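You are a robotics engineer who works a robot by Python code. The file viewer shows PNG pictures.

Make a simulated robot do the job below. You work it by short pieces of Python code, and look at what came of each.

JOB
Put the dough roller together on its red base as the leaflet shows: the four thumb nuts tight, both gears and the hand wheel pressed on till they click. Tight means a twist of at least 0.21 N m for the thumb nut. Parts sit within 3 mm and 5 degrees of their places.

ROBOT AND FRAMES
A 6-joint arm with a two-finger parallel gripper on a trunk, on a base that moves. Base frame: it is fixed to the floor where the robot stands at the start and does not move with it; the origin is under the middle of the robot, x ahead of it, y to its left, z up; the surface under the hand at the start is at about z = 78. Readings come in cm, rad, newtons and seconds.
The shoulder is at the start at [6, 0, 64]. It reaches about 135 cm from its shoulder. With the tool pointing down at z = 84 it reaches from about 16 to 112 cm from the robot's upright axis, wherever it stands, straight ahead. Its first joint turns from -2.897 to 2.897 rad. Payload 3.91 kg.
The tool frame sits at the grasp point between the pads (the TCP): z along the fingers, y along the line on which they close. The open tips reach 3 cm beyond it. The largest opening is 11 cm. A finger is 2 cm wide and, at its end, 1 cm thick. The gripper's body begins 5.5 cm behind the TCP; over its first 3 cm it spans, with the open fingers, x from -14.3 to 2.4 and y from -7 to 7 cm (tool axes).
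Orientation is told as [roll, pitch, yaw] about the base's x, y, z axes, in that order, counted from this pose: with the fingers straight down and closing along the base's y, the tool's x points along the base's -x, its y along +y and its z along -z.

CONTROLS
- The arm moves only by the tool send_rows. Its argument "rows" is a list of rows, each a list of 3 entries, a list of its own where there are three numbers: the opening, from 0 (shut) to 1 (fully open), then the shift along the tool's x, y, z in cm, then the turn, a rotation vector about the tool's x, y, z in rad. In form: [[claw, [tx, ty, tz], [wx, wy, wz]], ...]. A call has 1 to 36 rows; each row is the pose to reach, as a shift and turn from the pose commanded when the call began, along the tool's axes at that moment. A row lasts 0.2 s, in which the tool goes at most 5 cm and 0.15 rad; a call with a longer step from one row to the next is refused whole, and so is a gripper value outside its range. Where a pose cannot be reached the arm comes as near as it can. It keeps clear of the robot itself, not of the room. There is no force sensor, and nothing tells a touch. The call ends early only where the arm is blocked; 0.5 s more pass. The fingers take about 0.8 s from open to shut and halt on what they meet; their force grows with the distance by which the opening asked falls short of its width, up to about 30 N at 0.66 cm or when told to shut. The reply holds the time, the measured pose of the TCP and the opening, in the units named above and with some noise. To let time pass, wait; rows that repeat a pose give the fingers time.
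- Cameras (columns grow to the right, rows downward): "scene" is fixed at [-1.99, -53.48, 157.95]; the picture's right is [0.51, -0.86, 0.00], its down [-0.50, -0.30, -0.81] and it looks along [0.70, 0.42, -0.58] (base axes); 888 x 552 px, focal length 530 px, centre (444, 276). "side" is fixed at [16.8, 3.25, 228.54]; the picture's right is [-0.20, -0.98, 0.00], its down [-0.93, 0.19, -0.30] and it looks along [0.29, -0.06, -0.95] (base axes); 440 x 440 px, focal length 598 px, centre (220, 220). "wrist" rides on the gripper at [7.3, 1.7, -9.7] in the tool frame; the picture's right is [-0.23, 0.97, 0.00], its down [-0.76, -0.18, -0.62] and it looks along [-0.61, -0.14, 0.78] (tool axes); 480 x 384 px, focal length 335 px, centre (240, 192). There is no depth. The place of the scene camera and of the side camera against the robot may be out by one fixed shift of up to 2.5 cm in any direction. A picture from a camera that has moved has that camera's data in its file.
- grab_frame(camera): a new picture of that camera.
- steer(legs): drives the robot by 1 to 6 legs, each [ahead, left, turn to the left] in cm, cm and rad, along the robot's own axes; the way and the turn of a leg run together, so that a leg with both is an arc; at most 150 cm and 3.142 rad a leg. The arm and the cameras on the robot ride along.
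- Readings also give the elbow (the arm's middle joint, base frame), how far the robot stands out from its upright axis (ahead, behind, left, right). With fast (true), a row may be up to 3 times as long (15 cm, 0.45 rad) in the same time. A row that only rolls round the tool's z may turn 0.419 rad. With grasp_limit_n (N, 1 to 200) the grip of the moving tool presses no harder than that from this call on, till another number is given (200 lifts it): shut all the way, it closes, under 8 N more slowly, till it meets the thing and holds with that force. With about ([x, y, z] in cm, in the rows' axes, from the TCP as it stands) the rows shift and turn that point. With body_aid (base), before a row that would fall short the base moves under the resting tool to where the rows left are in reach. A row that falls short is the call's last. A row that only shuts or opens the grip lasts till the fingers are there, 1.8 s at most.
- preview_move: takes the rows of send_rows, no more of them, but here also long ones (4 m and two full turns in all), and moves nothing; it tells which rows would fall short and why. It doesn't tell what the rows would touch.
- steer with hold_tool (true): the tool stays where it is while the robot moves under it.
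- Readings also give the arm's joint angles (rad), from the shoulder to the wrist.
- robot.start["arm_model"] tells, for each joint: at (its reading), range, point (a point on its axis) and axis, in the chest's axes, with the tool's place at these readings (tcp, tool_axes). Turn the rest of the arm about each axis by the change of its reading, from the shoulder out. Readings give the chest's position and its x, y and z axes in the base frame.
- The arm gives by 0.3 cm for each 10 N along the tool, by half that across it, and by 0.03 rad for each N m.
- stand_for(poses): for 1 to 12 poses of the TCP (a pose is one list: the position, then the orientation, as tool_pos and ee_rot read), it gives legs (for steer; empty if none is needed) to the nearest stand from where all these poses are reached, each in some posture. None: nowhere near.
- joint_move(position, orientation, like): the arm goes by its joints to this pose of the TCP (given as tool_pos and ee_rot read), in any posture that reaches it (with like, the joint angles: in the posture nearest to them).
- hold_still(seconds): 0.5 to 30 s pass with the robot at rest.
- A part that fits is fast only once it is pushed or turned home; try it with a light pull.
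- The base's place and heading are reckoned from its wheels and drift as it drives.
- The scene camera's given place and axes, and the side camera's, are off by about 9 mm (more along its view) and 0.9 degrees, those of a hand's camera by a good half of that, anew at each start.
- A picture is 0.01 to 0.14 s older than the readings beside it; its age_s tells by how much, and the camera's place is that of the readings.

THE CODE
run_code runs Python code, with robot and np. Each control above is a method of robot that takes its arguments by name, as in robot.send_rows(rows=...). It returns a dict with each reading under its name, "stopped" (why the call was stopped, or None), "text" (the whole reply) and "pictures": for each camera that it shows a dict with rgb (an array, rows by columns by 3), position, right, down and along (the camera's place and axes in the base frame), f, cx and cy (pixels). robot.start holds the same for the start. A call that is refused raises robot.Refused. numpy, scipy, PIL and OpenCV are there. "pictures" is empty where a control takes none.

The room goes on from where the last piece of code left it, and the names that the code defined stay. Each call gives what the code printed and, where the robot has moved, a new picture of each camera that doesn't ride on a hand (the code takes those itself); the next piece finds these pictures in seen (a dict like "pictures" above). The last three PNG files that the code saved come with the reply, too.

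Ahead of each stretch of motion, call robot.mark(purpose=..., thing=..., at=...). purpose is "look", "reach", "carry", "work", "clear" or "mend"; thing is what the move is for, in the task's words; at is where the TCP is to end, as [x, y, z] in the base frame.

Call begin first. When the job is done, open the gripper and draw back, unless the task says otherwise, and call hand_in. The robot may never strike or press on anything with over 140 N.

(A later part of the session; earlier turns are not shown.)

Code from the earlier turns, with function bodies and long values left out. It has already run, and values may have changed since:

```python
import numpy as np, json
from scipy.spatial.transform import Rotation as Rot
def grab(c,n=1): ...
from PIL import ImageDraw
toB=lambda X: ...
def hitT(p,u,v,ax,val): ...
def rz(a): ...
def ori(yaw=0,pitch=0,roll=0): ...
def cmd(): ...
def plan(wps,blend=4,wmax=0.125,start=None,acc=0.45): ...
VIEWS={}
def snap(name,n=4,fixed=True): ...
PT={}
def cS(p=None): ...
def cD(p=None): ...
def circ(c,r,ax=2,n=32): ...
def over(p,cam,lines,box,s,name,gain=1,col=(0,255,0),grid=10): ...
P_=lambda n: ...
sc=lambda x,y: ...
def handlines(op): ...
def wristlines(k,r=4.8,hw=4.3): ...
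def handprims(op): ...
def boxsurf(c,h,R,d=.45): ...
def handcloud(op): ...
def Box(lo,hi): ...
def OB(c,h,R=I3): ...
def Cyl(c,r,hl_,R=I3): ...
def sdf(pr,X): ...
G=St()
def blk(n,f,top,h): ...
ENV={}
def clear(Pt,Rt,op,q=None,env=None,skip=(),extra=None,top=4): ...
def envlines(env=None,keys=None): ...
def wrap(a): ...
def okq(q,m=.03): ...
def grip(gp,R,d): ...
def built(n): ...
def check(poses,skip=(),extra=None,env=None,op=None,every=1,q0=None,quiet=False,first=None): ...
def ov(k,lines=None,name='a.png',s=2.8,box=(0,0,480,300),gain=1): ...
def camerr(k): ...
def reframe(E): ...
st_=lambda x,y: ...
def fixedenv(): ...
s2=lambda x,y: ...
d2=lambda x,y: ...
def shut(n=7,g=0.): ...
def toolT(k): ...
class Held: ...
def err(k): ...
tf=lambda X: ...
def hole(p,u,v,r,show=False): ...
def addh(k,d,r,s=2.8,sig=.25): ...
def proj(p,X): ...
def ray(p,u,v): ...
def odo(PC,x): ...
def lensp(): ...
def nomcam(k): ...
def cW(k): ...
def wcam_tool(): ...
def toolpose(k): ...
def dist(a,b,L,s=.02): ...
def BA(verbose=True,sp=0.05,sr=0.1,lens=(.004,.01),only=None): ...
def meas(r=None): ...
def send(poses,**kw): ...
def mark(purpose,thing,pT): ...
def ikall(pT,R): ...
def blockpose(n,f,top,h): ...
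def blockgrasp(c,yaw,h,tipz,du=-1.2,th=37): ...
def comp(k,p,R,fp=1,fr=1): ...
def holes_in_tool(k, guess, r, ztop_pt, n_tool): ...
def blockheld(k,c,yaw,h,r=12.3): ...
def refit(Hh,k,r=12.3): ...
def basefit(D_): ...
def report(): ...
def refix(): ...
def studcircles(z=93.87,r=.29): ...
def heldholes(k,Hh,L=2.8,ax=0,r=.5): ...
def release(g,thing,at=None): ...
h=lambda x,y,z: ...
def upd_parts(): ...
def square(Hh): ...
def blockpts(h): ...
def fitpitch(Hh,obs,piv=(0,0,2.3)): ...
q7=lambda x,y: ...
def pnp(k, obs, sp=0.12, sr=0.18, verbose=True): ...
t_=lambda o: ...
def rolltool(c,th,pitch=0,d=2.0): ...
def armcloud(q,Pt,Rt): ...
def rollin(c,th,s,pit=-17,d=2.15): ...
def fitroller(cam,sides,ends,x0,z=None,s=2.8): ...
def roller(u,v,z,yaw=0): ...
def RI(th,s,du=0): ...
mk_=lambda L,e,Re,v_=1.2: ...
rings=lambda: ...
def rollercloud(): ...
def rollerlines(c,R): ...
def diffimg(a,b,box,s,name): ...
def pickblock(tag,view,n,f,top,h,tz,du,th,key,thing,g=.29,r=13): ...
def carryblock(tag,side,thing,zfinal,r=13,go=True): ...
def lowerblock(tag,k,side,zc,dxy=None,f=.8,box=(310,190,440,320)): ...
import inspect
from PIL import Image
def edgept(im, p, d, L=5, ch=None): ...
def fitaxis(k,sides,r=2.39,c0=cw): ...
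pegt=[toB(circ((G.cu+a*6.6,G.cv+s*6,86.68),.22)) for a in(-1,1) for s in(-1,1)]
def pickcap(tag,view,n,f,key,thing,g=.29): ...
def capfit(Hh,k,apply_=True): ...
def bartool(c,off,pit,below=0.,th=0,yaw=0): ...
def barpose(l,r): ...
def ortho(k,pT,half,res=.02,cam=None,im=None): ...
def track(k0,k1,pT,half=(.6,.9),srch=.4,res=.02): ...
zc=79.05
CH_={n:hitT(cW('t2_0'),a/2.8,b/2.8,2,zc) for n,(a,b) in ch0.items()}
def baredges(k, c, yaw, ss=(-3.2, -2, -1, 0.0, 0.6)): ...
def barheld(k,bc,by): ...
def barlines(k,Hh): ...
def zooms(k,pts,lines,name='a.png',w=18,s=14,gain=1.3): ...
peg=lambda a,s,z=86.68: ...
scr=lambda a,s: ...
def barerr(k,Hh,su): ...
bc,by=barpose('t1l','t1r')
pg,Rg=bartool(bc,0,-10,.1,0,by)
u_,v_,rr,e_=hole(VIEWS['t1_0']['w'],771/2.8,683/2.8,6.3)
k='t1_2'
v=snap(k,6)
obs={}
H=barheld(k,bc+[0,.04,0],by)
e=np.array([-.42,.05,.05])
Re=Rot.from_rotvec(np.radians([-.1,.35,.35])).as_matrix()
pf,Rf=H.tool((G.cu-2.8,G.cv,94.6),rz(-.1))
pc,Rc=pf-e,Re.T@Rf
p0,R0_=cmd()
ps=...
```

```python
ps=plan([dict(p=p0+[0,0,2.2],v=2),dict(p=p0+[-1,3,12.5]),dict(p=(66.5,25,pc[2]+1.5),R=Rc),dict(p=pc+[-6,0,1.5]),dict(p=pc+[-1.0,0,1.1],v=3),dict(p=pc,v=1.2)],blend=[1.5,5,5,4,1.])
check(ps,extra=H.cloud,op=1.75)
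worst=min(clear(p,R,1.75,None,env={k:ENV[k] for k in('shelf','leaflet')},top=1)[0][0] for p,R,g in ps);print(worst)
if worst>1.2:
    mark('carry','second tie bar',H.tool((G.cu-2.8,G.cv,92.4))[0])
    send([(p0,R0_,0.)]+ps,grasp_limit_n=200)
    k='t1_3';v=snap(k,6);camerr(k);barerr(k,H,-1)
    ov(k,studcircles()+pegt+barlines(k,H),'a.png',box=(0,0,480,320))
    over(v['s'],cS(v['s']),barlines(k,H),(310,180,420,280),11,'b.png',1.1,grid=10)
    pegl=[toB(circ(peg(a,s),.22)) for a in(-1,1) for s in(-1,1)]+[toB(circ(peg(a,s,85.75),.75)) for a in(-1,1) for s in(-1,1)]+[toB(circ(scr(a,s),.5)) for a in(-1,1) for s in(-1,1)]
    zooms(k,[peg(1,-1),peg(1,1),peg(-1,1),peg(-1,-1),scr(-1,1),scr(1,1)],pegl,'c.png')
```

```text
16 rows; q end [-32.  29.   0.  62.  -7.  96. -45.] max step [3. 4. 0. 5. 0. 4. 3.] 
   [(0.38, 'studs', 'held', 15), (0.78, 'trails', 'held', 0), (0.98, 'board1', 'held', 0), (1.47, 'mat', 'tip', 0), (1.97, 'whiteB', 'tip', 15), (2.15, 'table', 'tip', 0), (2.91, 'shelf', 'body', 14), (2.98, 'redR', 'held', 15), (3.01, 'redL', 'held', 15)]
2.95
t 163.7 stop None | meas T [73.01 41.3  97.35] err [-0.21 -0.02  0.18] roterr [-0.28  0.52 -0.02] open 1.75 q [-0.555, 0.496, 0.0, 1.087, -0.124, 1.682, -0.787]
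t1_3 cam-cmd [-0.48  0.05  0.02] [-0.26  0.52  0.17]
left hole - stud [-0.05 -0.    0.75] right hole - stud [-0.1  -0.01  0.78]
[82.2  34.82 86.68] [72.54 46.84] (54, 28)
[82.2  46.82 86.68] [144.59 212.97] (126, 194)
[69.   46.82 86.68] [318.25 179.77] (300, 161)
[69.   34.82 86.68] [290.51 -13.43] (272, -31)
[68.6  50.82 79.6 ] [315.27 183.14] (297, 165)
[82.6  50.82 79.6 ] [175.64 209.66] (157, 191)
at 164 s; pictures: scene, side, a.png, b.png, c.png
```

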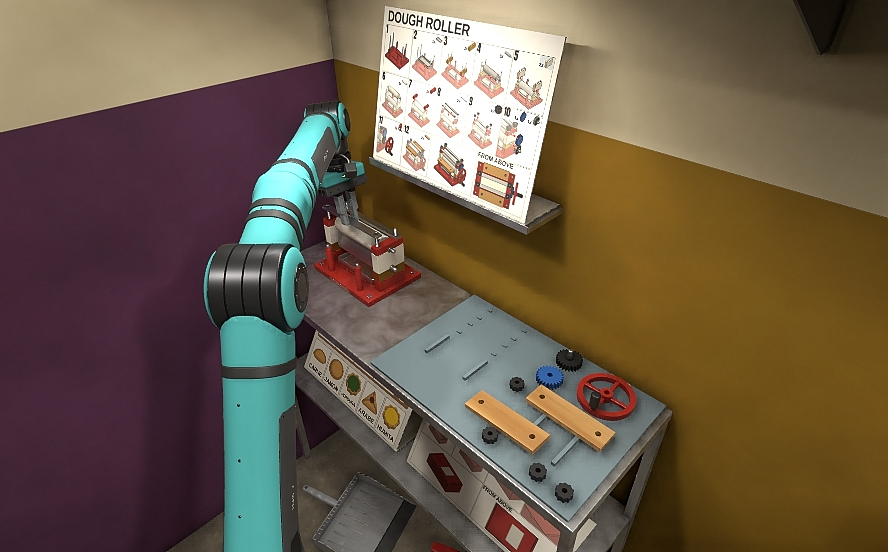

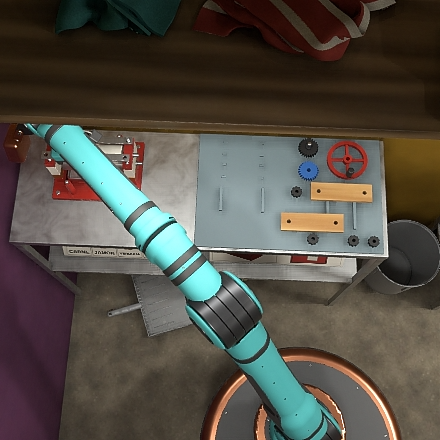

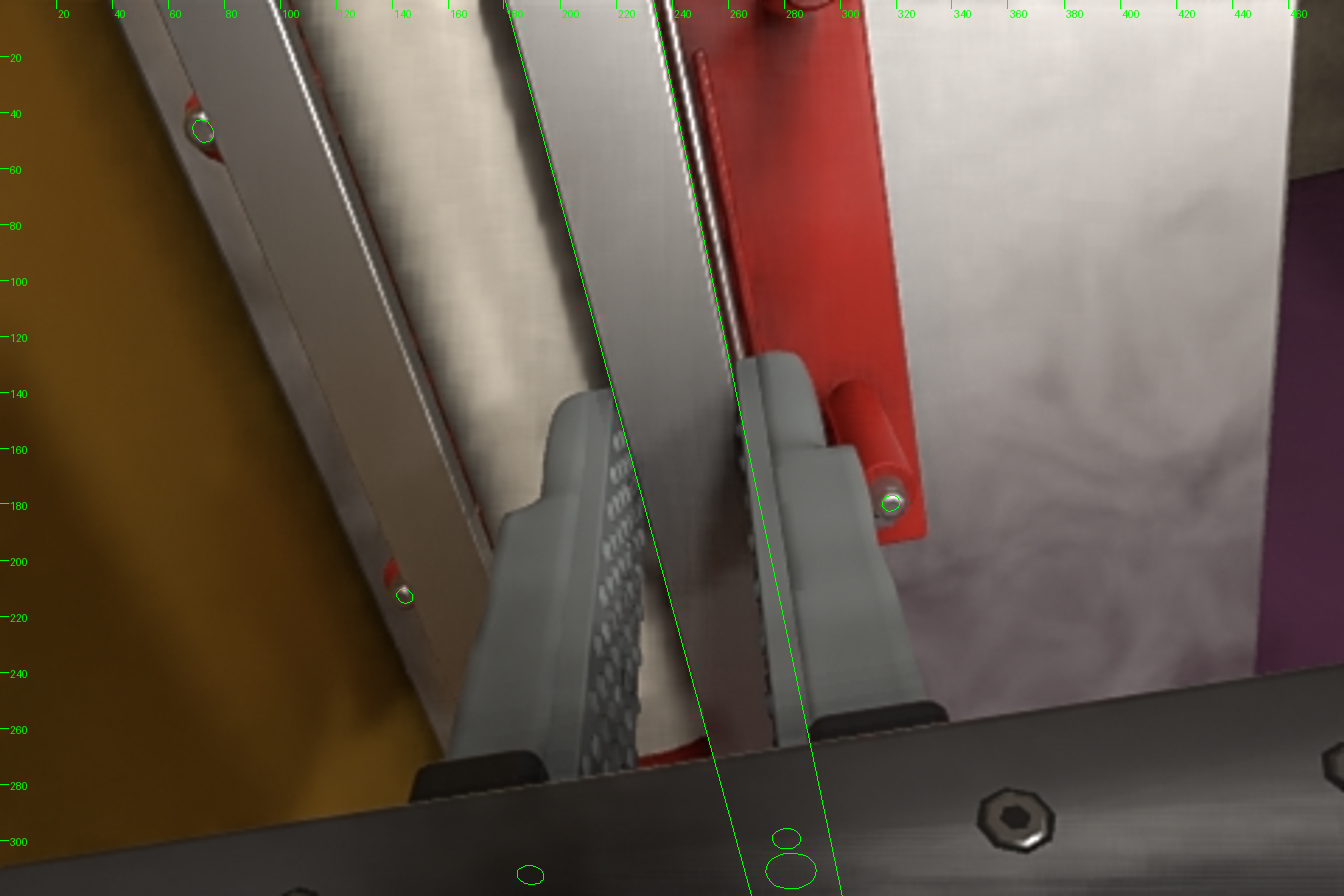

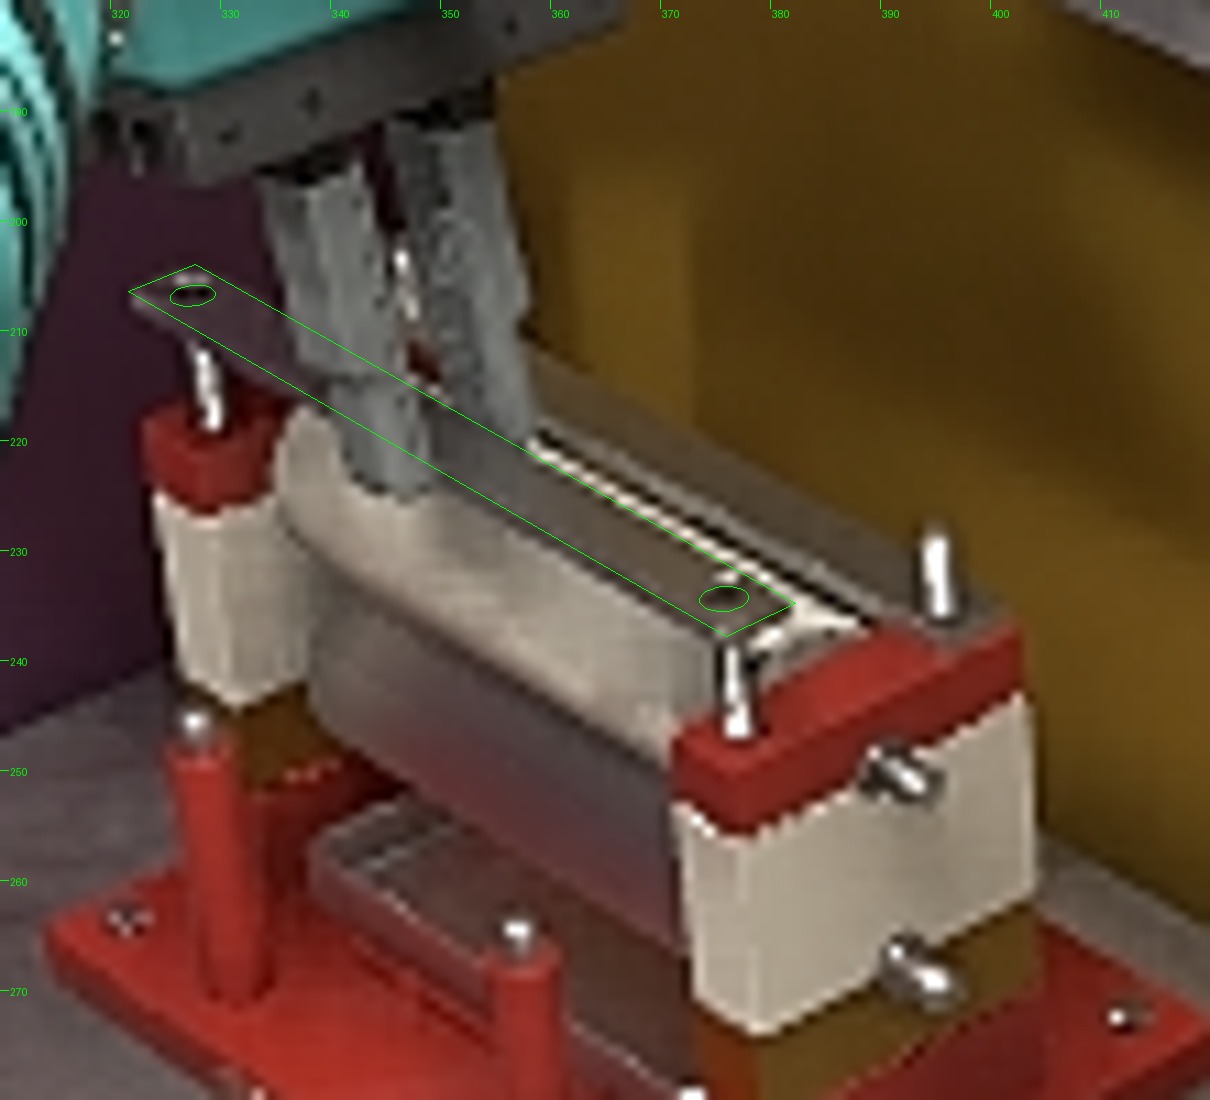

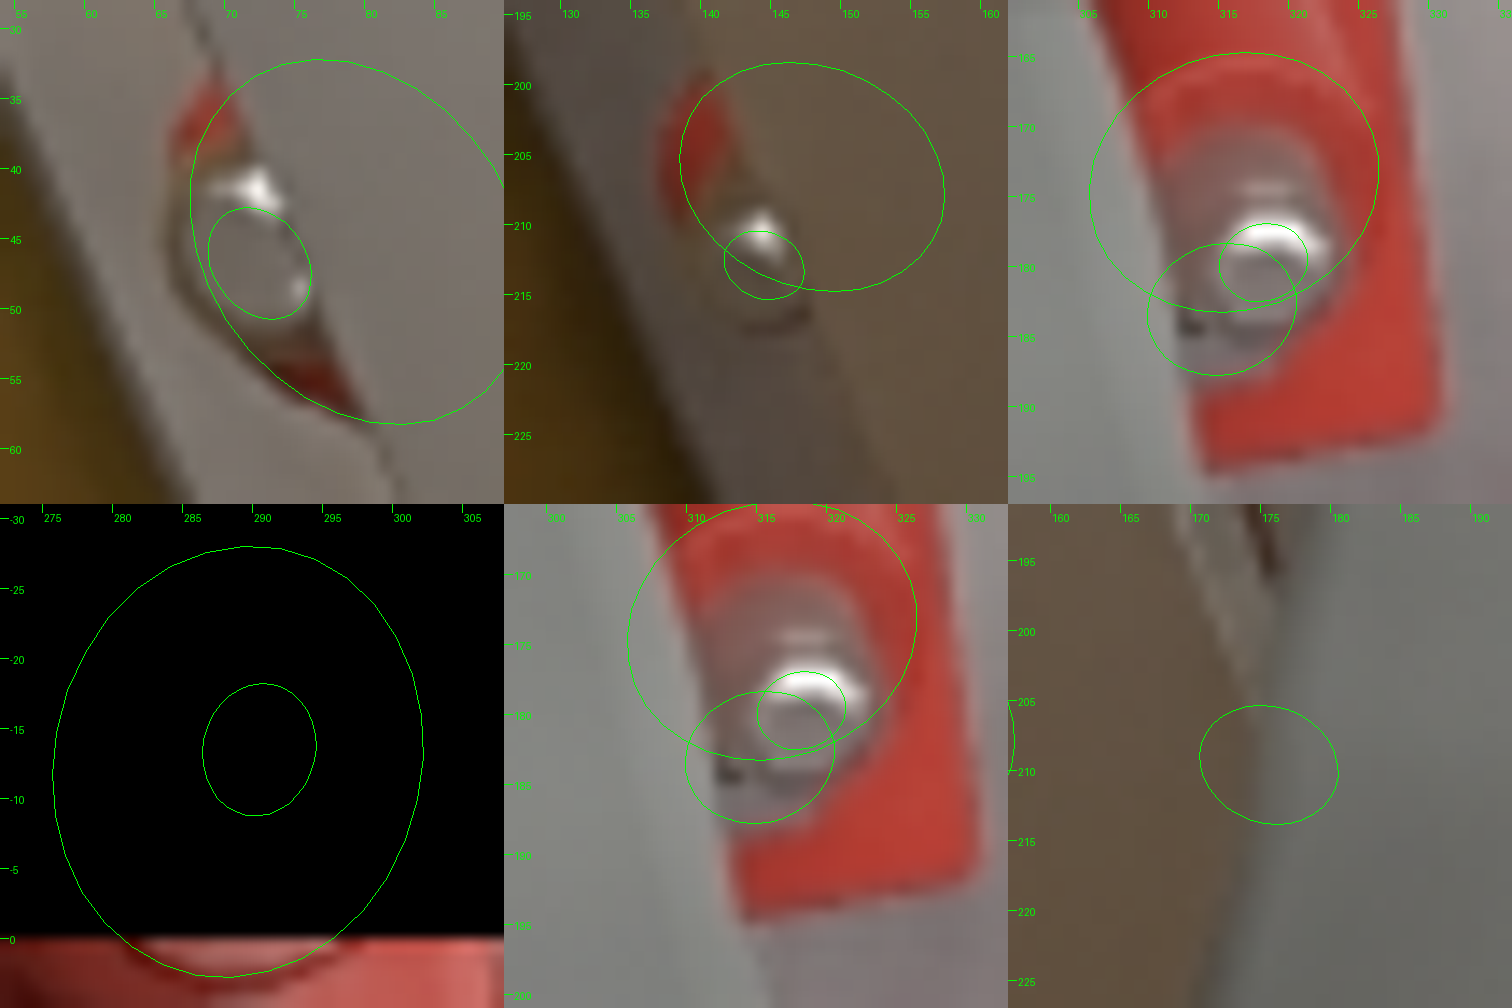

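```python
pnp('t1_3',{'pFR':(71.0,46.0),'pFL':(143.5,213.3),'pNL':(318.6,180.2)},sp=.1,sr=.2);camerr('t1_3')
L,Rr=barerr('t1_3',H,-1);d=-(L+Rr)/2;d[2]=0;print(d)
p0,R0_=cmd();d=d*np.array([1,1,0])+[0,-.04,0]
ps=plan([dict(p=p0+d+[0,0,-.3],v=.4),dict(p=p0+d+[0,0,-1.2],v=.5),dict(p=p0+d+[0,0,-2.3],v=.7)],blend=.01);check(ps,op=1.75)
if np.abs(d).max()<.25:
    send(ps)
    k='t1_5';v=snap(k,6);camerr(k);barerr(k,H,-1)
    ov(k,studcircles()+pegt+barlines(k,H),'a.png',box=(0,0,480,320))
    over(v['s'],cS(v['s']),[],(310,180,420,280),11,'b.png',1.1,grid=10)
```

```text
pnp [ 0.   -0.02  0.11  0.03  0.04  0.02] res [ 0.1  0.1  0.3 -0.2 -0.4  0. ]
t1_3 cam-cmd [-0.48  0.07 -0.1 ] [-0.28  0.57  0.17]
left hole - stud [-0.05  0.02  0.63] right hole - stud [-0.1   0.01  0.67]
[ 0.07266018 -0.01631533  0.        ]
5 rows; q end [-32.  29.   0.  64.  -7.  93. -45.] max step [0. 1. 0. 1. 0. 1. 0.] 
   [(-0.31, 'whiteB', 'tip', 4), (2.31, 'tieF', 'tip', 4), (3.14, 'shelf', 'body', 0)]
t 165.0 stop None | meas T [73.05 41.21 95.32] err [-0.25 -0.06  0.45] roterr [-0.17  0.24 -0.14] open 1.75 q [-0.553, 0.492, 0.0, 1.127, -0.124, 1.639, -0.784]
t1_5 cam-cmd [-0.43  0.14  0.39] [-0.15  0.22  0.17]
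left hole - stud [ 0.09  0.04 -1.15] right hole - stud [ 0.04  0.03 -1.16]
at 165 s; pictures: scene, side, a.png, b.png
```

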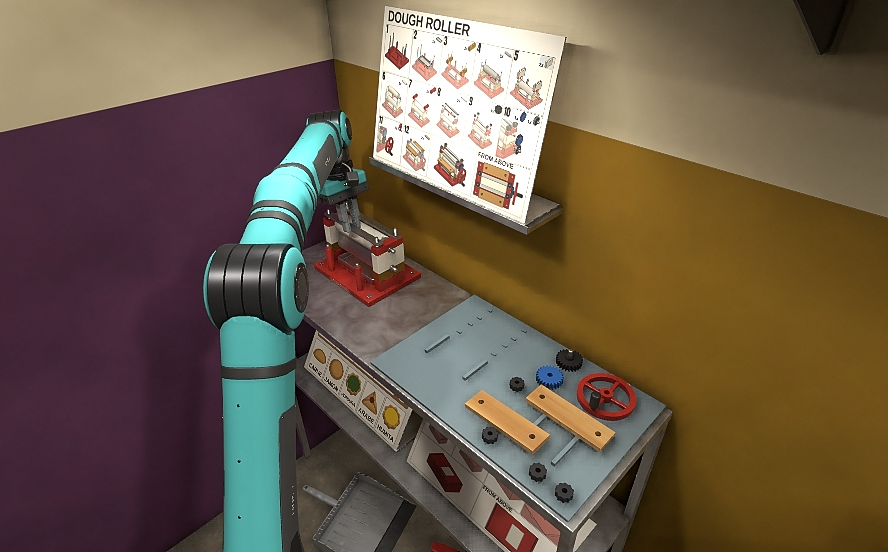

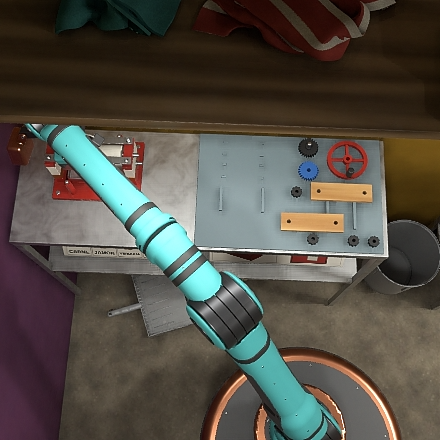

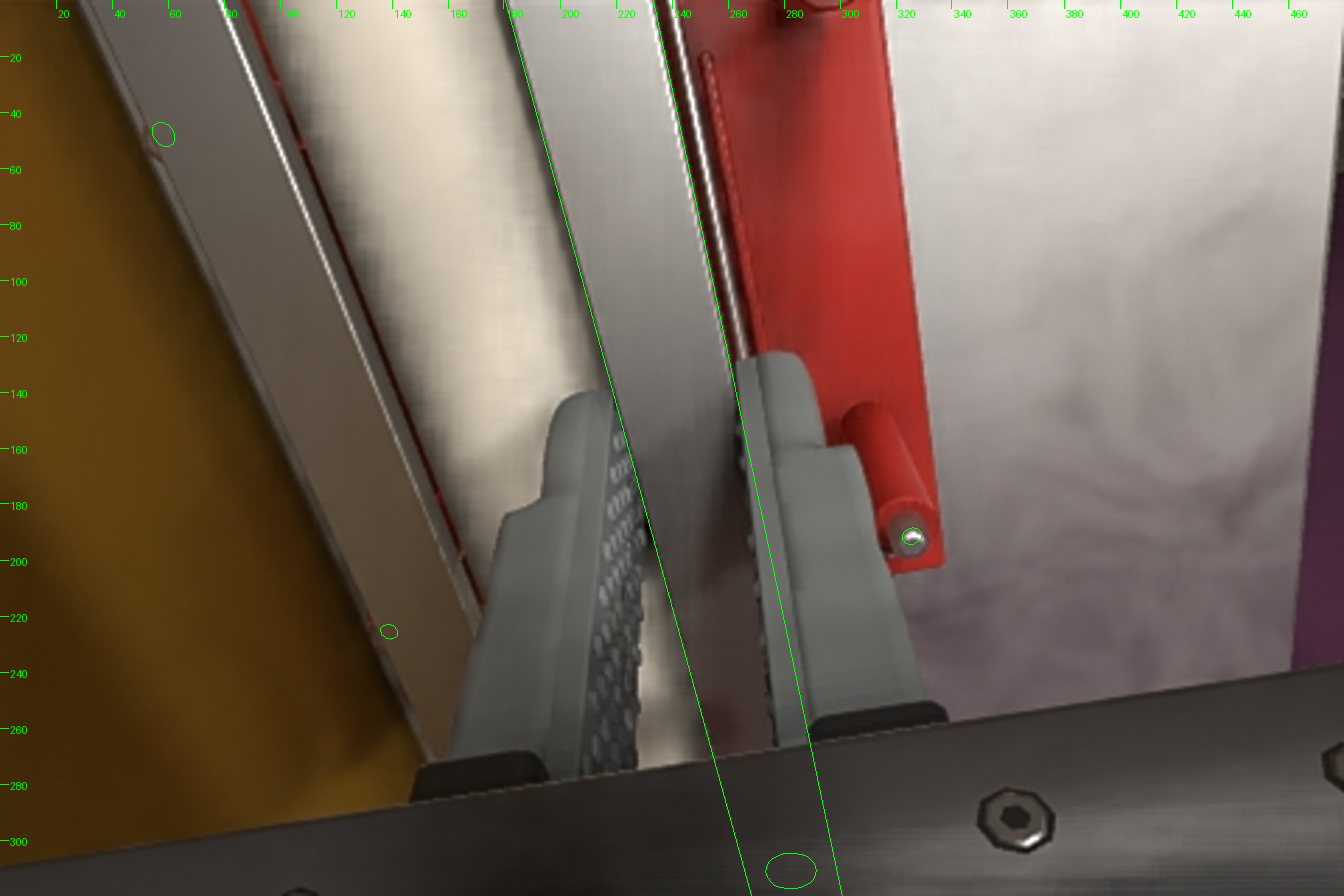

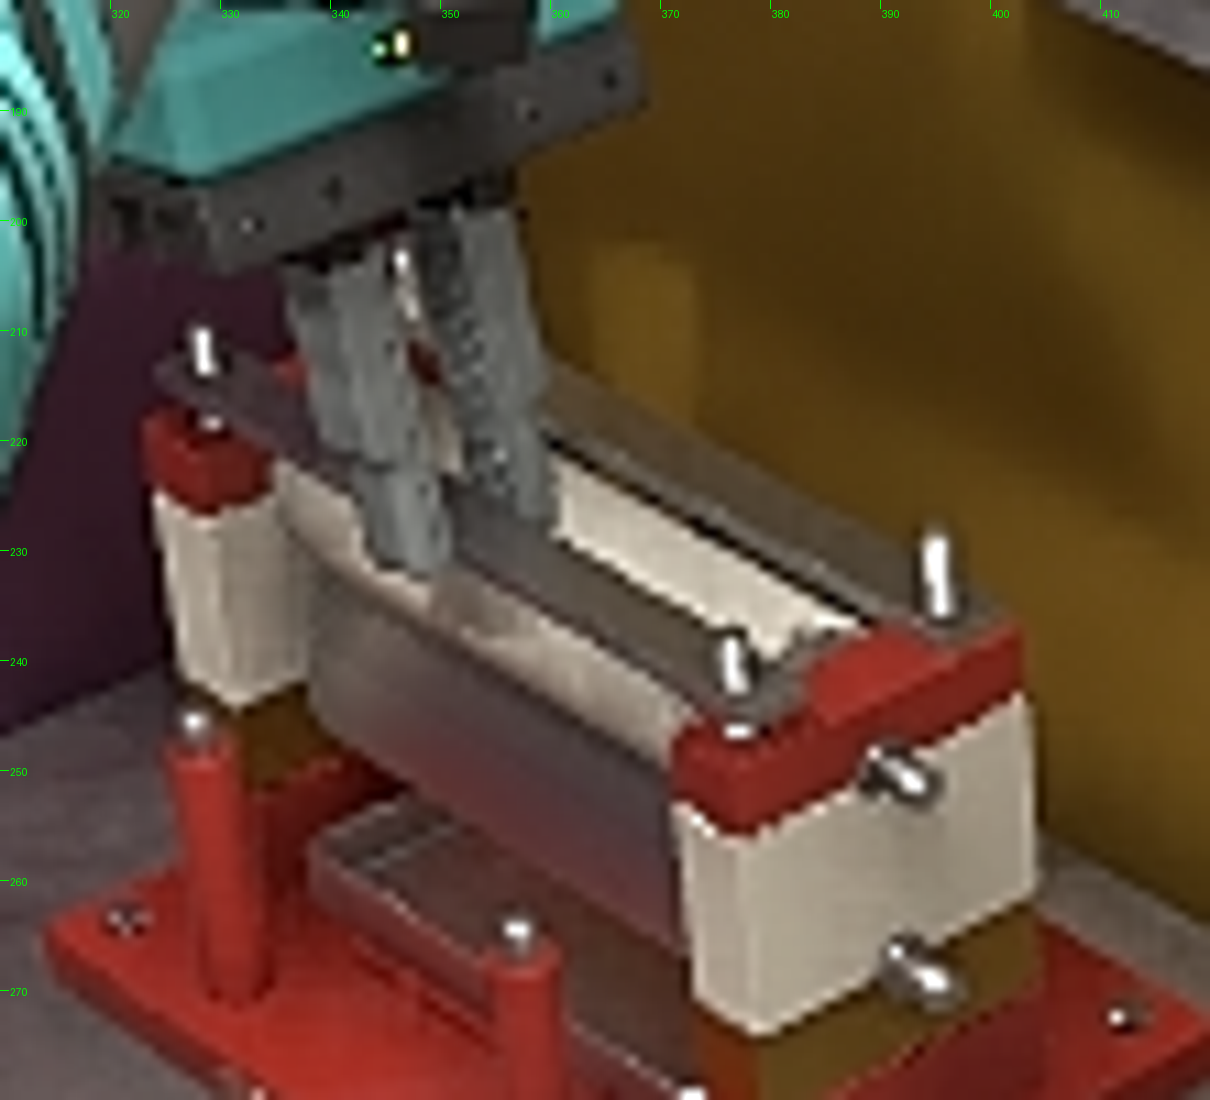

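```python
ENV['tieN']=[OB((G.cu-2.8,G.cv,91.6),(.9,10.7,.2))];ENV['tieF']=[OB((G.cu+2.8,G.cv,91.6),(.9,10.7,.2))]
for s,n in((-1,'R'),(1,'L')): ENV['red'+n]=[OB((G.cu,G.cv+s*9.5,90.55),(4,1.09,.85))]
STUD={n:P_('st'+n) for n in('FL','FR','NL','NR')}
def nuttool(c,yaw,pit,low=.5):
    # c: middle of the nut's underside; the lowest finger corner stands 'low' above it; pads centred on the axis at mid contact height
    R=ori(yaw,pit);a=np.radians(abs(pit));zt=low+np.sin(a)*1.0
    d=min((1.55-zt)*.35/max(np.cos(a),.3),.35) if zt<1.55 else 0
    tipc=np.array(c)+[0,0,zt]+rz(yaw)@[np.sign(pit)*(0.55*np.sin(a)),0,0]
    return grip(tipc,R,3),R
import time;t0=time.time()
BIG=('wall','lwall','shelf','leaflet','table','upper')
def scan(n,pit,yaws,zs=(91.8,93.6),others=True):
    env={k:v for k,v in ENV.items() if k in BIG+('plate','pegs','whiteB','whiteL','whiteR','redL','redR','tieN','tieF','steelB','brassL','brassR')}
    env['others']=[Cyl((STUD[m][0],STUD[m][1],92.58),1.5,.78) for m in STUD if m!=n and(others is True or m in others)]+[Cyl((STUD[m][0],STUD[m][1],92.8),.4,1.03) for m in STUD if m!=n]
    out=[]
    for y in yaws:
        big=9;sm=9;ok=True;why=''
        for z in zs:
            p,R=nuttool((*STUD[n][:2],z),y,pit);q,_,e=ikall(p,R)
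            if not okq(q): ok=False;why='q'
            for d,k,nm in clear(p,R,3.8,q,env,top=5):
                if k in BIG or nm not in('tip','fing'):
                    if d<big: big=d;wb=k+'/'+nm
                else: sm=min(sm,d)
        out.append((y,ok,big,sm,wb,np.degrees(q[6])))
    return out
SC={}
yaws=np.arange(-120,250,10)
for n in STUD:
    for pit in(-60,-50,-40,-30,-20,-10,0,10,20,30,40):
        o=scan(n,pit,yaws);SC[n,pit]=o
        print(n,f'{pit:4d}',''.join('q' if not ok else '#' if b<.3 else '+' if b<1 else 'f' if s<.1 else '.' for y,ok,b,s,w,q7 in o))
    print('       ',''.join({-90:'m',0:'0',90:'9',180:'8'}.get(y,' ') for y in yaws),time.time()-t0)
```

```text
FL  -60 #########qqqqqqqqqqqqqqqq###+.....+##
FL  -50 ##########qqqqqqqqqqqqqq####......+##
FL  -40 ##########qqqqqqqqqqqqqq####......qq#
FL  -30 +#########qqqqqqqqqqqqqq###+......qq+
Traceback (most recent call last):
  File "code118", line 31, in <module>
    o=scan(n,pit,yaws);SC[n,pit]=o
  File "code118", line 25, in scan
    out.append((y,ok,big,sm,wb,np.degrees(q[6])))
                            ^^
UnboundLocalError: cannot access local variable 'wb' where it is not associated with a value
at 165 s; pictures: none, as the robot has not moved
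```

```python
src=inspect.getsource(scan).replace("why=''","why='';wb=''");exec(src)
t0=time.time()
for n in STUD:
    for pit in(-60,-50,-40,-30,-20,-10,0,10,20,30,40):
        if (n,pit) not in SC: SC[n,pit]=scan(n,pit,yaws)
        o=SC[n,pit]
        print(n,f'{pit:4d}',''.join('q' if not ok else '#' if b<.3 else '+' if b<1 else 'f' if s<.1 else '.' for y,ok,b,s,w,q7 in o))
    print('       ',''.join({-90:'m',0:'0',90:'9',180:'8'}.get(y,' ') for y in yaws),round(time.time()-t0))
```

```text
FL  -60 #########qqqqqqqqqqqqqqqq###+.....+##
FL  -50 ##########qqqqqqqqqqqqqq####......+##
FL  -40 ##########qqqqqqqqqqqqqq####......qq#
FL  -30 +#########qqqqqqqqqqqqqq###+......qq+
FL  -20 ..#########qqqqqqqqqqqq####.......qq.
FL  -10 ..#########################.......qq.
FL    0 .#########################..######qq.
FL   10 +#######################+.+#######qq+
FL   20 qqqqq############.+++########qqqqqqqq
FL   30 qqqqqq####+++++...+#########qqqqqqqqq
FL   40 qqqqqq####........+#########qqqqqqqqq
           m        0        9        8       71
FR  -60 #########qqqqqqqqqqqqqq##+.........+#
FR  -50 ##########qqqqqqqqqqqq###+.......+###
FR  -40 ##########qqqqqqqqqqqq############q##
FR  -30 ############qqqqqqqq#############qq##
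FR  -20 #################################qq##
FR  -10 #################################qq##
FR    0 #################################qq##
FR   10 #################################qq##
FR   20 #################################qq##
FR   30 qq############################qqqqqqq
FR   40 qqqq########################qqqqqqqqq
           m        0        9        8       126
NL  -60 ##########qqqqqqqqqqqqqq####+.......#
NL  -50 .#########qqqqqqqqqqqqqq####.......q.
NL  -40 .##########qqqqqqqqqqqqq####.......q.
NL  -30 .++########qqqqqqqqqqqq####+.......q.
NL  -20 .....#++#####qqqqqqqq######.......qq.
NL  -10 ....+#+.###################.......qq.
NL    0 ...+##+.+###++.+##########........qq.
NL   10 .+#####+........+#######+.........qq.
NL   20 qqq#####+.........++..........+qqqqqq
NL   30 qqqqq####............########qqqqqqqq
NL   40 qqqqqq####...........########qqqqqqqq
           m        0        9        8       205
NR  -60 ...#######qqqqqqqqqqqqq#.............
NR  -50 ...#######qqqqqqqqqqqq#+..........q..
NR  -40 ...########qqqqqqqqqq##...........q..
NR  -30 +++##########qqqqqq##+............q++
NR  -20 #####################+++...+######q##
NR  -10 ###+#################++++########qq##
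NR    0 ###+################++++#########qq##
NR   10 ####################++###########qq##
NR   20 ####################+############qq##
NR   30 q###################+##########qqqqqq
NR   40 qqq################+.########qqqqqqqq
           m        0        9        8       266
at 165 s; pictures: none, as the robot has not moved
```

```python
def nuttool(c,yaw,pit,low=.3):
    # c: middle of the nut's underside; the lowest finger corner stands 'low' above it
    R=ori(yaw,pit);a=np.radians(abs(pit));sg=1 if pit>0 else -1
    xc=-.46*np.cos(2*a)-(.45*(1-abs(pit)/25) if abs(pit)<25 else 0)-(.09 if pit==0 else 0)
    tipc=np.array(c)+[0,0,low+np.sin(a)]+rz(yaw)@[sg*(xc+np.cos(a)),0,0]
    return grip(tipc,R,3),R
def tiltedboard():
    a,b=P_('o1l'),P_('o1r');ey=(a-b)/np.linalg.norm(a-b);ex=np.cross(ey,[0,0,1]);ex/=np.linalg.norm(ex);R=np.stack([ex,ey,np.cross(ex,ey)],1);return (a+b)/2-R[:,2]*.35,R
c,R=tiltedboard();ENV['board1']=[('b',c,np.array([2.4,8,.35]),R)]
for n in 'ABCD': ENV['nut'+n]=[Cyl((*P_('n'+n)[:2],79.47),1.48,.78)]
for n in 'CBAD':
  for pit in(-57,-40,-15,20):
    s=''
    for y in range(90,200,10):
        p,R=nuttool((*P_('n'+n)[:2],78.69),y,pit);q,_,e=ikall(p,R);c=clear(p,R,3.9,q,skip=('nut'+n,'mat','table'),top=1)[0];c2=[x for x in clear(p,R,3.9,q,env={k:ENV[k] for k in('mat','table')},top=2) if x[2] not in('tip','fing')]
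        s+=f' {y}:'+('q' if not okq(q) else f'{c[0]:.1f}'+('!' if c2 else '')+f'({np.degrees(q[4]):.0f},{np.degrees(q[5]):.0f},{np.degrees(q[6]):.0f})')
    print(n,pit,s)
```

```text
C -57  90:-0.3!(-51,85,-46) 100:-0.3!(-56,79,-50) 110:-0.3!(-61,73,-54) 120:-0.3(-66,66,-58) 130:-0.3(-71,58,-62) 140:-0.3(-76,49,-66) 150:-0.0(-81,39,-70) 160:q 170:q 180:q 190:q
C -40  90:-0.3!(-39,75,-56) 100:-0.3!(-43,70,-62) 110:-0.3!(-45,65,-68) 120:-0.3(-48,58,-75) 130:-0.3(-49,52,-83) 140:-0.3(-49,44,-93) 150:-0.1(-47,37,-104) 160:0.1(-40,29,-120) 170:0.4(-26,23,-143) 180:q 190:0.1(23,22,149)
C -15  90:-0.3(-16,65,-75) 100:-0.3(-17,63,-84) 110:-0.3(-17,60,-94) 120:-0.3(-16,57,-104) 130:-0.3(-15,55,-115) 140:-0.3(-13,53,-127) 150:-0.2(-11,51,-139) 160:-0.1(-8,49,-152) 170:0.3(-4,48,-165) 180:q 190:0.2(4,48,168)
C 20  90:-0.3(22,66,-108) 100:-0.3(20,69,-116) 110:-0.3(19,72,-125) 120:-0.3(17,74,-133) 130:-0.3(14,76,-141) 140:-0.3(12,78,-148) 150:0.0(9,80,-156) 160:0.4(6,81,-164) 170:q 180:q 190:q
B -57  90:0.0!(-58,77,-51) 100:-0.2!(-63,71,-55) 110:-0.1!(-68,64,-59) 120:0.1(-73,56,-63) 130:0.3(-78,47,-67) 140:0.4(-83,36,-70) 150:q 160:q 170:q 180:q 190:q
B -40  90:0.1!(-43,69,-64) 100:0.3!(-46,63,-70) 110:0.2!(-48,56,-77) 120:0.1(-49,50,-86) 130:0.3(-49,42,-95) 140:0.3(-46,35,-107) 150:0.3(-38,27,-125) 160:0.2(-22,21,-150) 170:q 180:0.6(28,23,141) 190:0.7(41,29,119)
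B -15  90:0.4(-17,62,-87) 100:0.2(-17,59,-97) 110:0.2(-16,57,-107) 120:0.3(-15,54,-118) 130:0.3(-13,52,-130) 140:0.4(-10,50,-142) 150:0.3(-7,49,-155) 160:0.2(-3,48,-168) 170:q 180:0.8(4,48,164) 190:0.7(8,49,151)
B 20  90:0.4(20,70,-118) 100:0.4(18,72,-127) 110:0.4(16,75,-135) 120:0.1(14,77,-142) 130:0.3(11,79,-150) 140:0.4(8,80,-158) 150:0.3(5,81,-166) 160:q 170:q 180:q 190:0.7(-6,81,163)
A -57  90:-1.6!(-61,73,-54) 100:-0.4!(-66,66,-58) 110:0.8!(-71,59,-61) 120:0.6(-76,50,-65) 130:0.3(-82,40,-69) 140:0.2(-88,29,-72) 150:q 160:q 170:q 180:q 190:0.7(85,35,70)
A -40  90:-0.2!(-45,65,-68) 100:-0.5!(-48,59,-75) 110:1.6!(-49,52,-82) 120:1.3(-50,45,-91) 130:1.0(-48,37,-102) 140:0.8(-42,30,-117) 150:0.6(-30,23,-138) 160:q 170:0.7(19,20,154) 180:0.8(37,26,127) 190:0.7(46,33,109)
A -15  90:3.1(-17,60,-93) 100:2.7(-17,58,-103) 110:2.4(-16,55,-114) 120:2.0(-14,53,-125) 130:1.5(-11,51,-137) 140:1.1(-8,49,-150) 150:0.8(-5,48,-163) 160:q 170:0.7(3,48,170) 180:0.8(7,48,157) 190:0.7(10,50,144)
A 20  90:2.7(19,71,-123) 100:2.3(17,74,-131) 110:1.9(15,76,-139) 120:1.5(12,78,-147) 130:1.1(10,80,-155) 140:0.7(7,81,-163) 150:0.5(4,82,-170) 160:q 170:q 180:0.8(-5,81,167) 190:0.7(-8,80,159)
D -57  90:0.4!(-51,86,-49) 100:0.7!(-56,80,-53) 110:1.4!(-61,73,-56) 120:1.2!(-66,65,-59) 130:0.9!(-72,57,-62) 140:0.7!(-77,48,-65) 150:0.6!(-84,39,-67) 160:0.6!(-91,29,-68) 170:0.7!(-103,18,-65) 180:0.5!(-136,8,-40) 190:0.1!(131,9,44)
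D -40  90:1.2!(-39,77,-57) 100:1.3!(-42,71,-63) 110:1.4!(-45,65,-69) 120:1.0!(-48,58,-76) 130:0.8!(-49,51,-83) 140:0.6!(-50,44,-91) 150:0.5!(-49,37,-101) 160:0.5!(-45,29,-114) 170:0.4!(-34,22,-133) 180:-0.7!(-13,18,-163) 190:-0.7!(15,18,160)
D -15  90:1.3(-16,67,-73) 100:1.4(-17,64,-82) 110:1.5(-17,61,-92) 120:1.1(-17,58,-102) 130:0.9(-16,56,-113) 140:0.7(-14,53,-124) 150:0.6(-12,51,-135) 160:0.6(-9,49,-148) 170:0.7(-6,48,-161) 180:q 190:q
D 20  90:1.5(22,65,-102) 100:1.7(21,68,-111) 110:1.8(20,72,-120) 120:1.4(18,75,-128) 130:1.1(15,77,-136) 140:0.9(13,79,-144) 150:0.7(10,81,-152) 160:0.7(7,83,-160) 170:0.7(4,84,-168) 180:q 190:q
at 165 s; pictures: none, as the robot has not moved
```

```python
def seenin(p,m=35):
    o=[]
    for k in VIEWS:
        try: c=cW(k)
        except Exception: continue
        X=toB(np.array(p));d=(X-c['position'])@c['along'];u,v_=proj(c,X)
        if d>0 and m<u<480-m and m<v_<250: o.append((round(d,1),k,int(u),int(v_)))
    return sorted(o)
for n in 'ABCD': print(n,P_('n'+n).round(2),seenin(P_('n'+n)))
def orthoim(k,p,half=2.,res=.01,gain=1.6,lines=()):
    A=ortho(k,p,(half,half),res)[::-1,::-1];im=Image.fromarray(np.clip(255*(A/255).clip(0)**(1/gain),0,255).astype(np.uint8));d=ImageDraw.Draw(im)
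    for L in lines: d.line([((half-(q[1]-p[1]))/res,(half-(q[0]-p[0]))/res) for q in L],fill=(0,255,0))
    return im
def tile(ims,name,cols=3):
    w,h=ims[0].size;out=Image.new('RGB',(w*min(cols,len(ims)),h*((len(ims)+cols-1)//cols)))
    for i,m in enumerate(ims): out.paste(m,(w*(i%cols),h*(i//cols)))
    out.save(name)
ims=[]
for n in 'ABCD':
    for d,k,_,_ in seenin(P_('n'+n))[:2]: ims.append(orthoim(k,P_('n'+n),lines=[circ(P_('n'+n),1.48),circ(P_('n'+n),.46)]));print(n,k)
tile(ims,'a.png',4)
```

```text
A [ 58.23 -31.66  80.26] [(np.float64(14.3), 'b2_2', 344, 234), (np.float64(14.5), 'b2_1', 342, 235), (np.float64(21.0), 'b2_0', 320, 212), (np.float64(40.3), 'start', 105, 66)]
B [ 58.32 -26.45  80.25] [(np.float64(40.4), 'start', 148, 67)]
C [ 58.37 -16.02  80.25] [(np.float64(18.5), 'r2_0', 424, 85), (np.float64(40.4), 'start', 235, 68)]
D [ 71.11 -11.87  80.26] [(np.float64(48.3), 'start', 264, 157)]
A b2_2
A b2_1
B start
C r2_0
C start
D start
at 165 s; pictures: a.png
```

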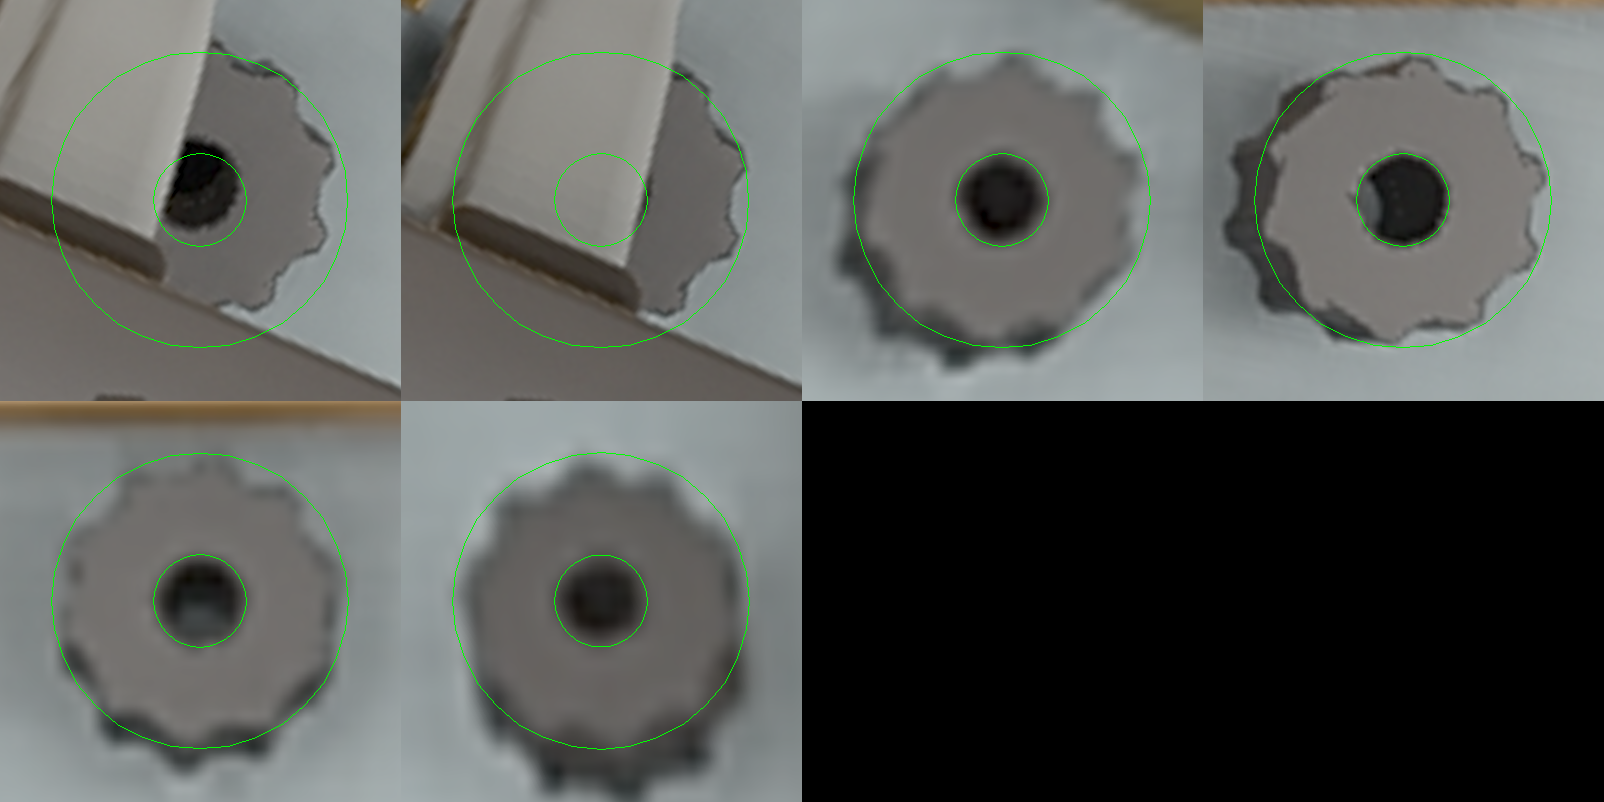

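```python
for pit in(-38,-42,-46):
    o=scan('NR',pit,[96,100,104,108,112,204,208,212,216],zs=(91.8,93.9),others=())
    print(pit,[(y,ok,b,s,w,round(q7)) for y,ok,b,s,w,q7 in o])
cn=np.array([*P_('nA')[:2],78.69]);pg,Rg=nuttool(cn,140,-40,.35);q=ikall(pg,Rg)[0];print(pg,np.degrees(q).round(),clear(pg,Rg,3.9,q,top=7))
print(clear(pg,Rg,3.9,q,env={k:ENV[k] for k in('table',)}))
p0,R0_=cmd();e=np.array([-.15,-.1,.2]);pc=pg-e;Rc=Rot.from_rotvec(np.radians([.1,-.15,-.25])).as_matrix()@Rg
ps=plan([dict(p=p0+[-.3,0,2.2],v=1.6),dict(p=p0+[-7,-.5,3.0]),dict(p=(61,20,97)),dict(p=pc+[0,3,9.5],R=Rc,g=.36),dict(p=pc+[0,0,6.0],v=2.5)],blend=[1.3,4,8,3],start=(p0,R0_,.215))
q=check(ps,first=(p0,R0_,.215))
```

```text
-38 [(96, True, -0.2, 0.7, 'tieN/copper', -54), (100, True, 0.13, 0.67, 'tieN/copper', -57), (104, True, 1.71, 0.53, 'tieN/copper', -60), (108, True, 2.15, 0.37, 'shelf/body', -62), (112, True, 2.44, 0.26, 'shelf/body', -65), (204, True, 3.46, 0.3, 'shelf/cam', -154), (208, True, 3.23, 0.32, 'shelf/cam', -161), (212, True, 3.01, 0.37, 'shelf/cam', -169), (216, False, 2.8, 0.45, 'shelf/cam', -177)]
-42 [(96, True, -0.18, 0.7, 'tieN/copper', -54), (100, True, -0.06, 0.68, 'tieN/copper', -57), (104, True, 0.81, 0.55, 'tieN/copper', -60), (108, True, 2.21, 0.4, 'tieN/copper', -62), (112, True, 9, 0.27, '', -65), (204, True, 9, 0.3, '', -151), (208, True, 4.19, 0.31, 'shelf/cam', -159), (212, True, 3.93, 0.34, 'shelf/cam', -167), (216, False, 3.68, 0.41, 'shelf/cam', -176)]
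-46 [(96, True, -0.19, 0.7, 'tieN/copper', -54), (100, True, -0.18, 0.69, 'tieN/copper', -57), (104, True, 0.67, 0.55, 'tieN/copper', -60), (108, True, 1.56, 0.43, 'pegs/copper', -62), (112, True, 1.68, 0.28, 'pegs/copper', -64), (204, True, 9, 0.3, '', -146), (208, True, 9, 0.3, '', -155), (212, True, 9, 0.32, '', -165), (216, False, 9, 0.38, '', -175)]
[ 57.27523867 -30.85716525  81.98092094] [  22.  -16.    0.  138.  -42.   30. -117.] [(0.36, 'mat', 'tip'), (0.47, 'nutA', 'tip'), (0.77, 'nutB', 'tip'), (1.04, 'table', 'tip'), (2.43, 'rails', 'tip'), (4.23, 'board1', 'fing'), (7.31, 'nutC', 'body')]
[(1.04, 'table', 'tip')]
23 rows; q end [  21.  -19.    0.  133.  -35.   35. -125.] max step [6. 4. 0. 6. 3. 6. 8.] 
   [(0.5, 'whiteB', 'tip', 0), (0.78, 'tieN', 'tip', 0), (2.25, 'tieF', 'tip', 0), (2.93, 'shelf', 'body', 1)]
at 165 s; pictures: none, as the robot has not moved
```

```python
pg,Rg=nuttool(cn,140,-38,.35);pc=pg-e;Rc=Rot.from_rotvec(np.radians([.1,-.15,-.25])).as_matrix()@Rg
ps=plan([dict(p=p0+[-.3,0,2.2],v=1.6),dict(p=p0+[-7,-.5,3.0]),dict(p=(61,20,97)),dict(p=pc+[0,3,9.0],R=Rc,g=.36),dict(p=pc+[0,0,5.5],v=2.5)],blend=[1.3,4,8,3],start=(p0,R0_,.215))
q=check(ps,first=(p0,R0_,.215))
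release(.215,'second tie bar',p0+[-.3,0,2.2])
mark('reach','thumb nut',pg);send(ps)
k='nA_0';v=snap(k,6);camerr(k)
ov(k,[toB(circ(P_(n),r)) for n in('nA','nB','nC') for r in(.46,1.45)]+[toB(circ(P_(n),.5)) for n in('o1r','o2r')],'a.png')
S_=grab('scene',10);over(S_,cS(S_),envlines(keys=['tieN','tieF']),(315,195,415,295),13,'b.png',1.2,grid=10)
over(v['d'],cD(v['d']),envlines(keys=['tieF','tieN'])+studcircles(),(35,120,165,210),10,'c.png',1,grid=10)
```

```text
23 rows; q end [  22.  -18.    0.  133.  -32.   36. -127.] max step [6. 4. 0. 6. 3. 6. 8.] 
   [(0.5, 'whiteB', 'tip', 0), (0.79, 'tieN', 'tip', 0), (2.25, 'tieF', 'tip', 0), (2.92, 'shelf', 'body', 1)]
t 165.6 stop None | meas T [73.09 41.13 95.16] err [-0.21 -0.14  0.29] roterr [ 0.11 -0.27 -0.11] open 2.3 q [-0.555, 0.49, 0.0, 1.131, -0.127, 1.63, -0.782]
t 171.6 stop None | meas T [ 57.26 -30.77  87.68] err [-0.23  0.03  0.36] roterr [-0.19  0.39  0.23] open 3.91 q [0.386, -0.328, 0.0, 2.309, -0.552, 0.644, -2.248]
nA_0 cam-cmd [-0.05  0.08  0.22] [-0.11  0.37  0.65]
at 172 s; pictures: scene, side, a.png, b.png, c.png
```

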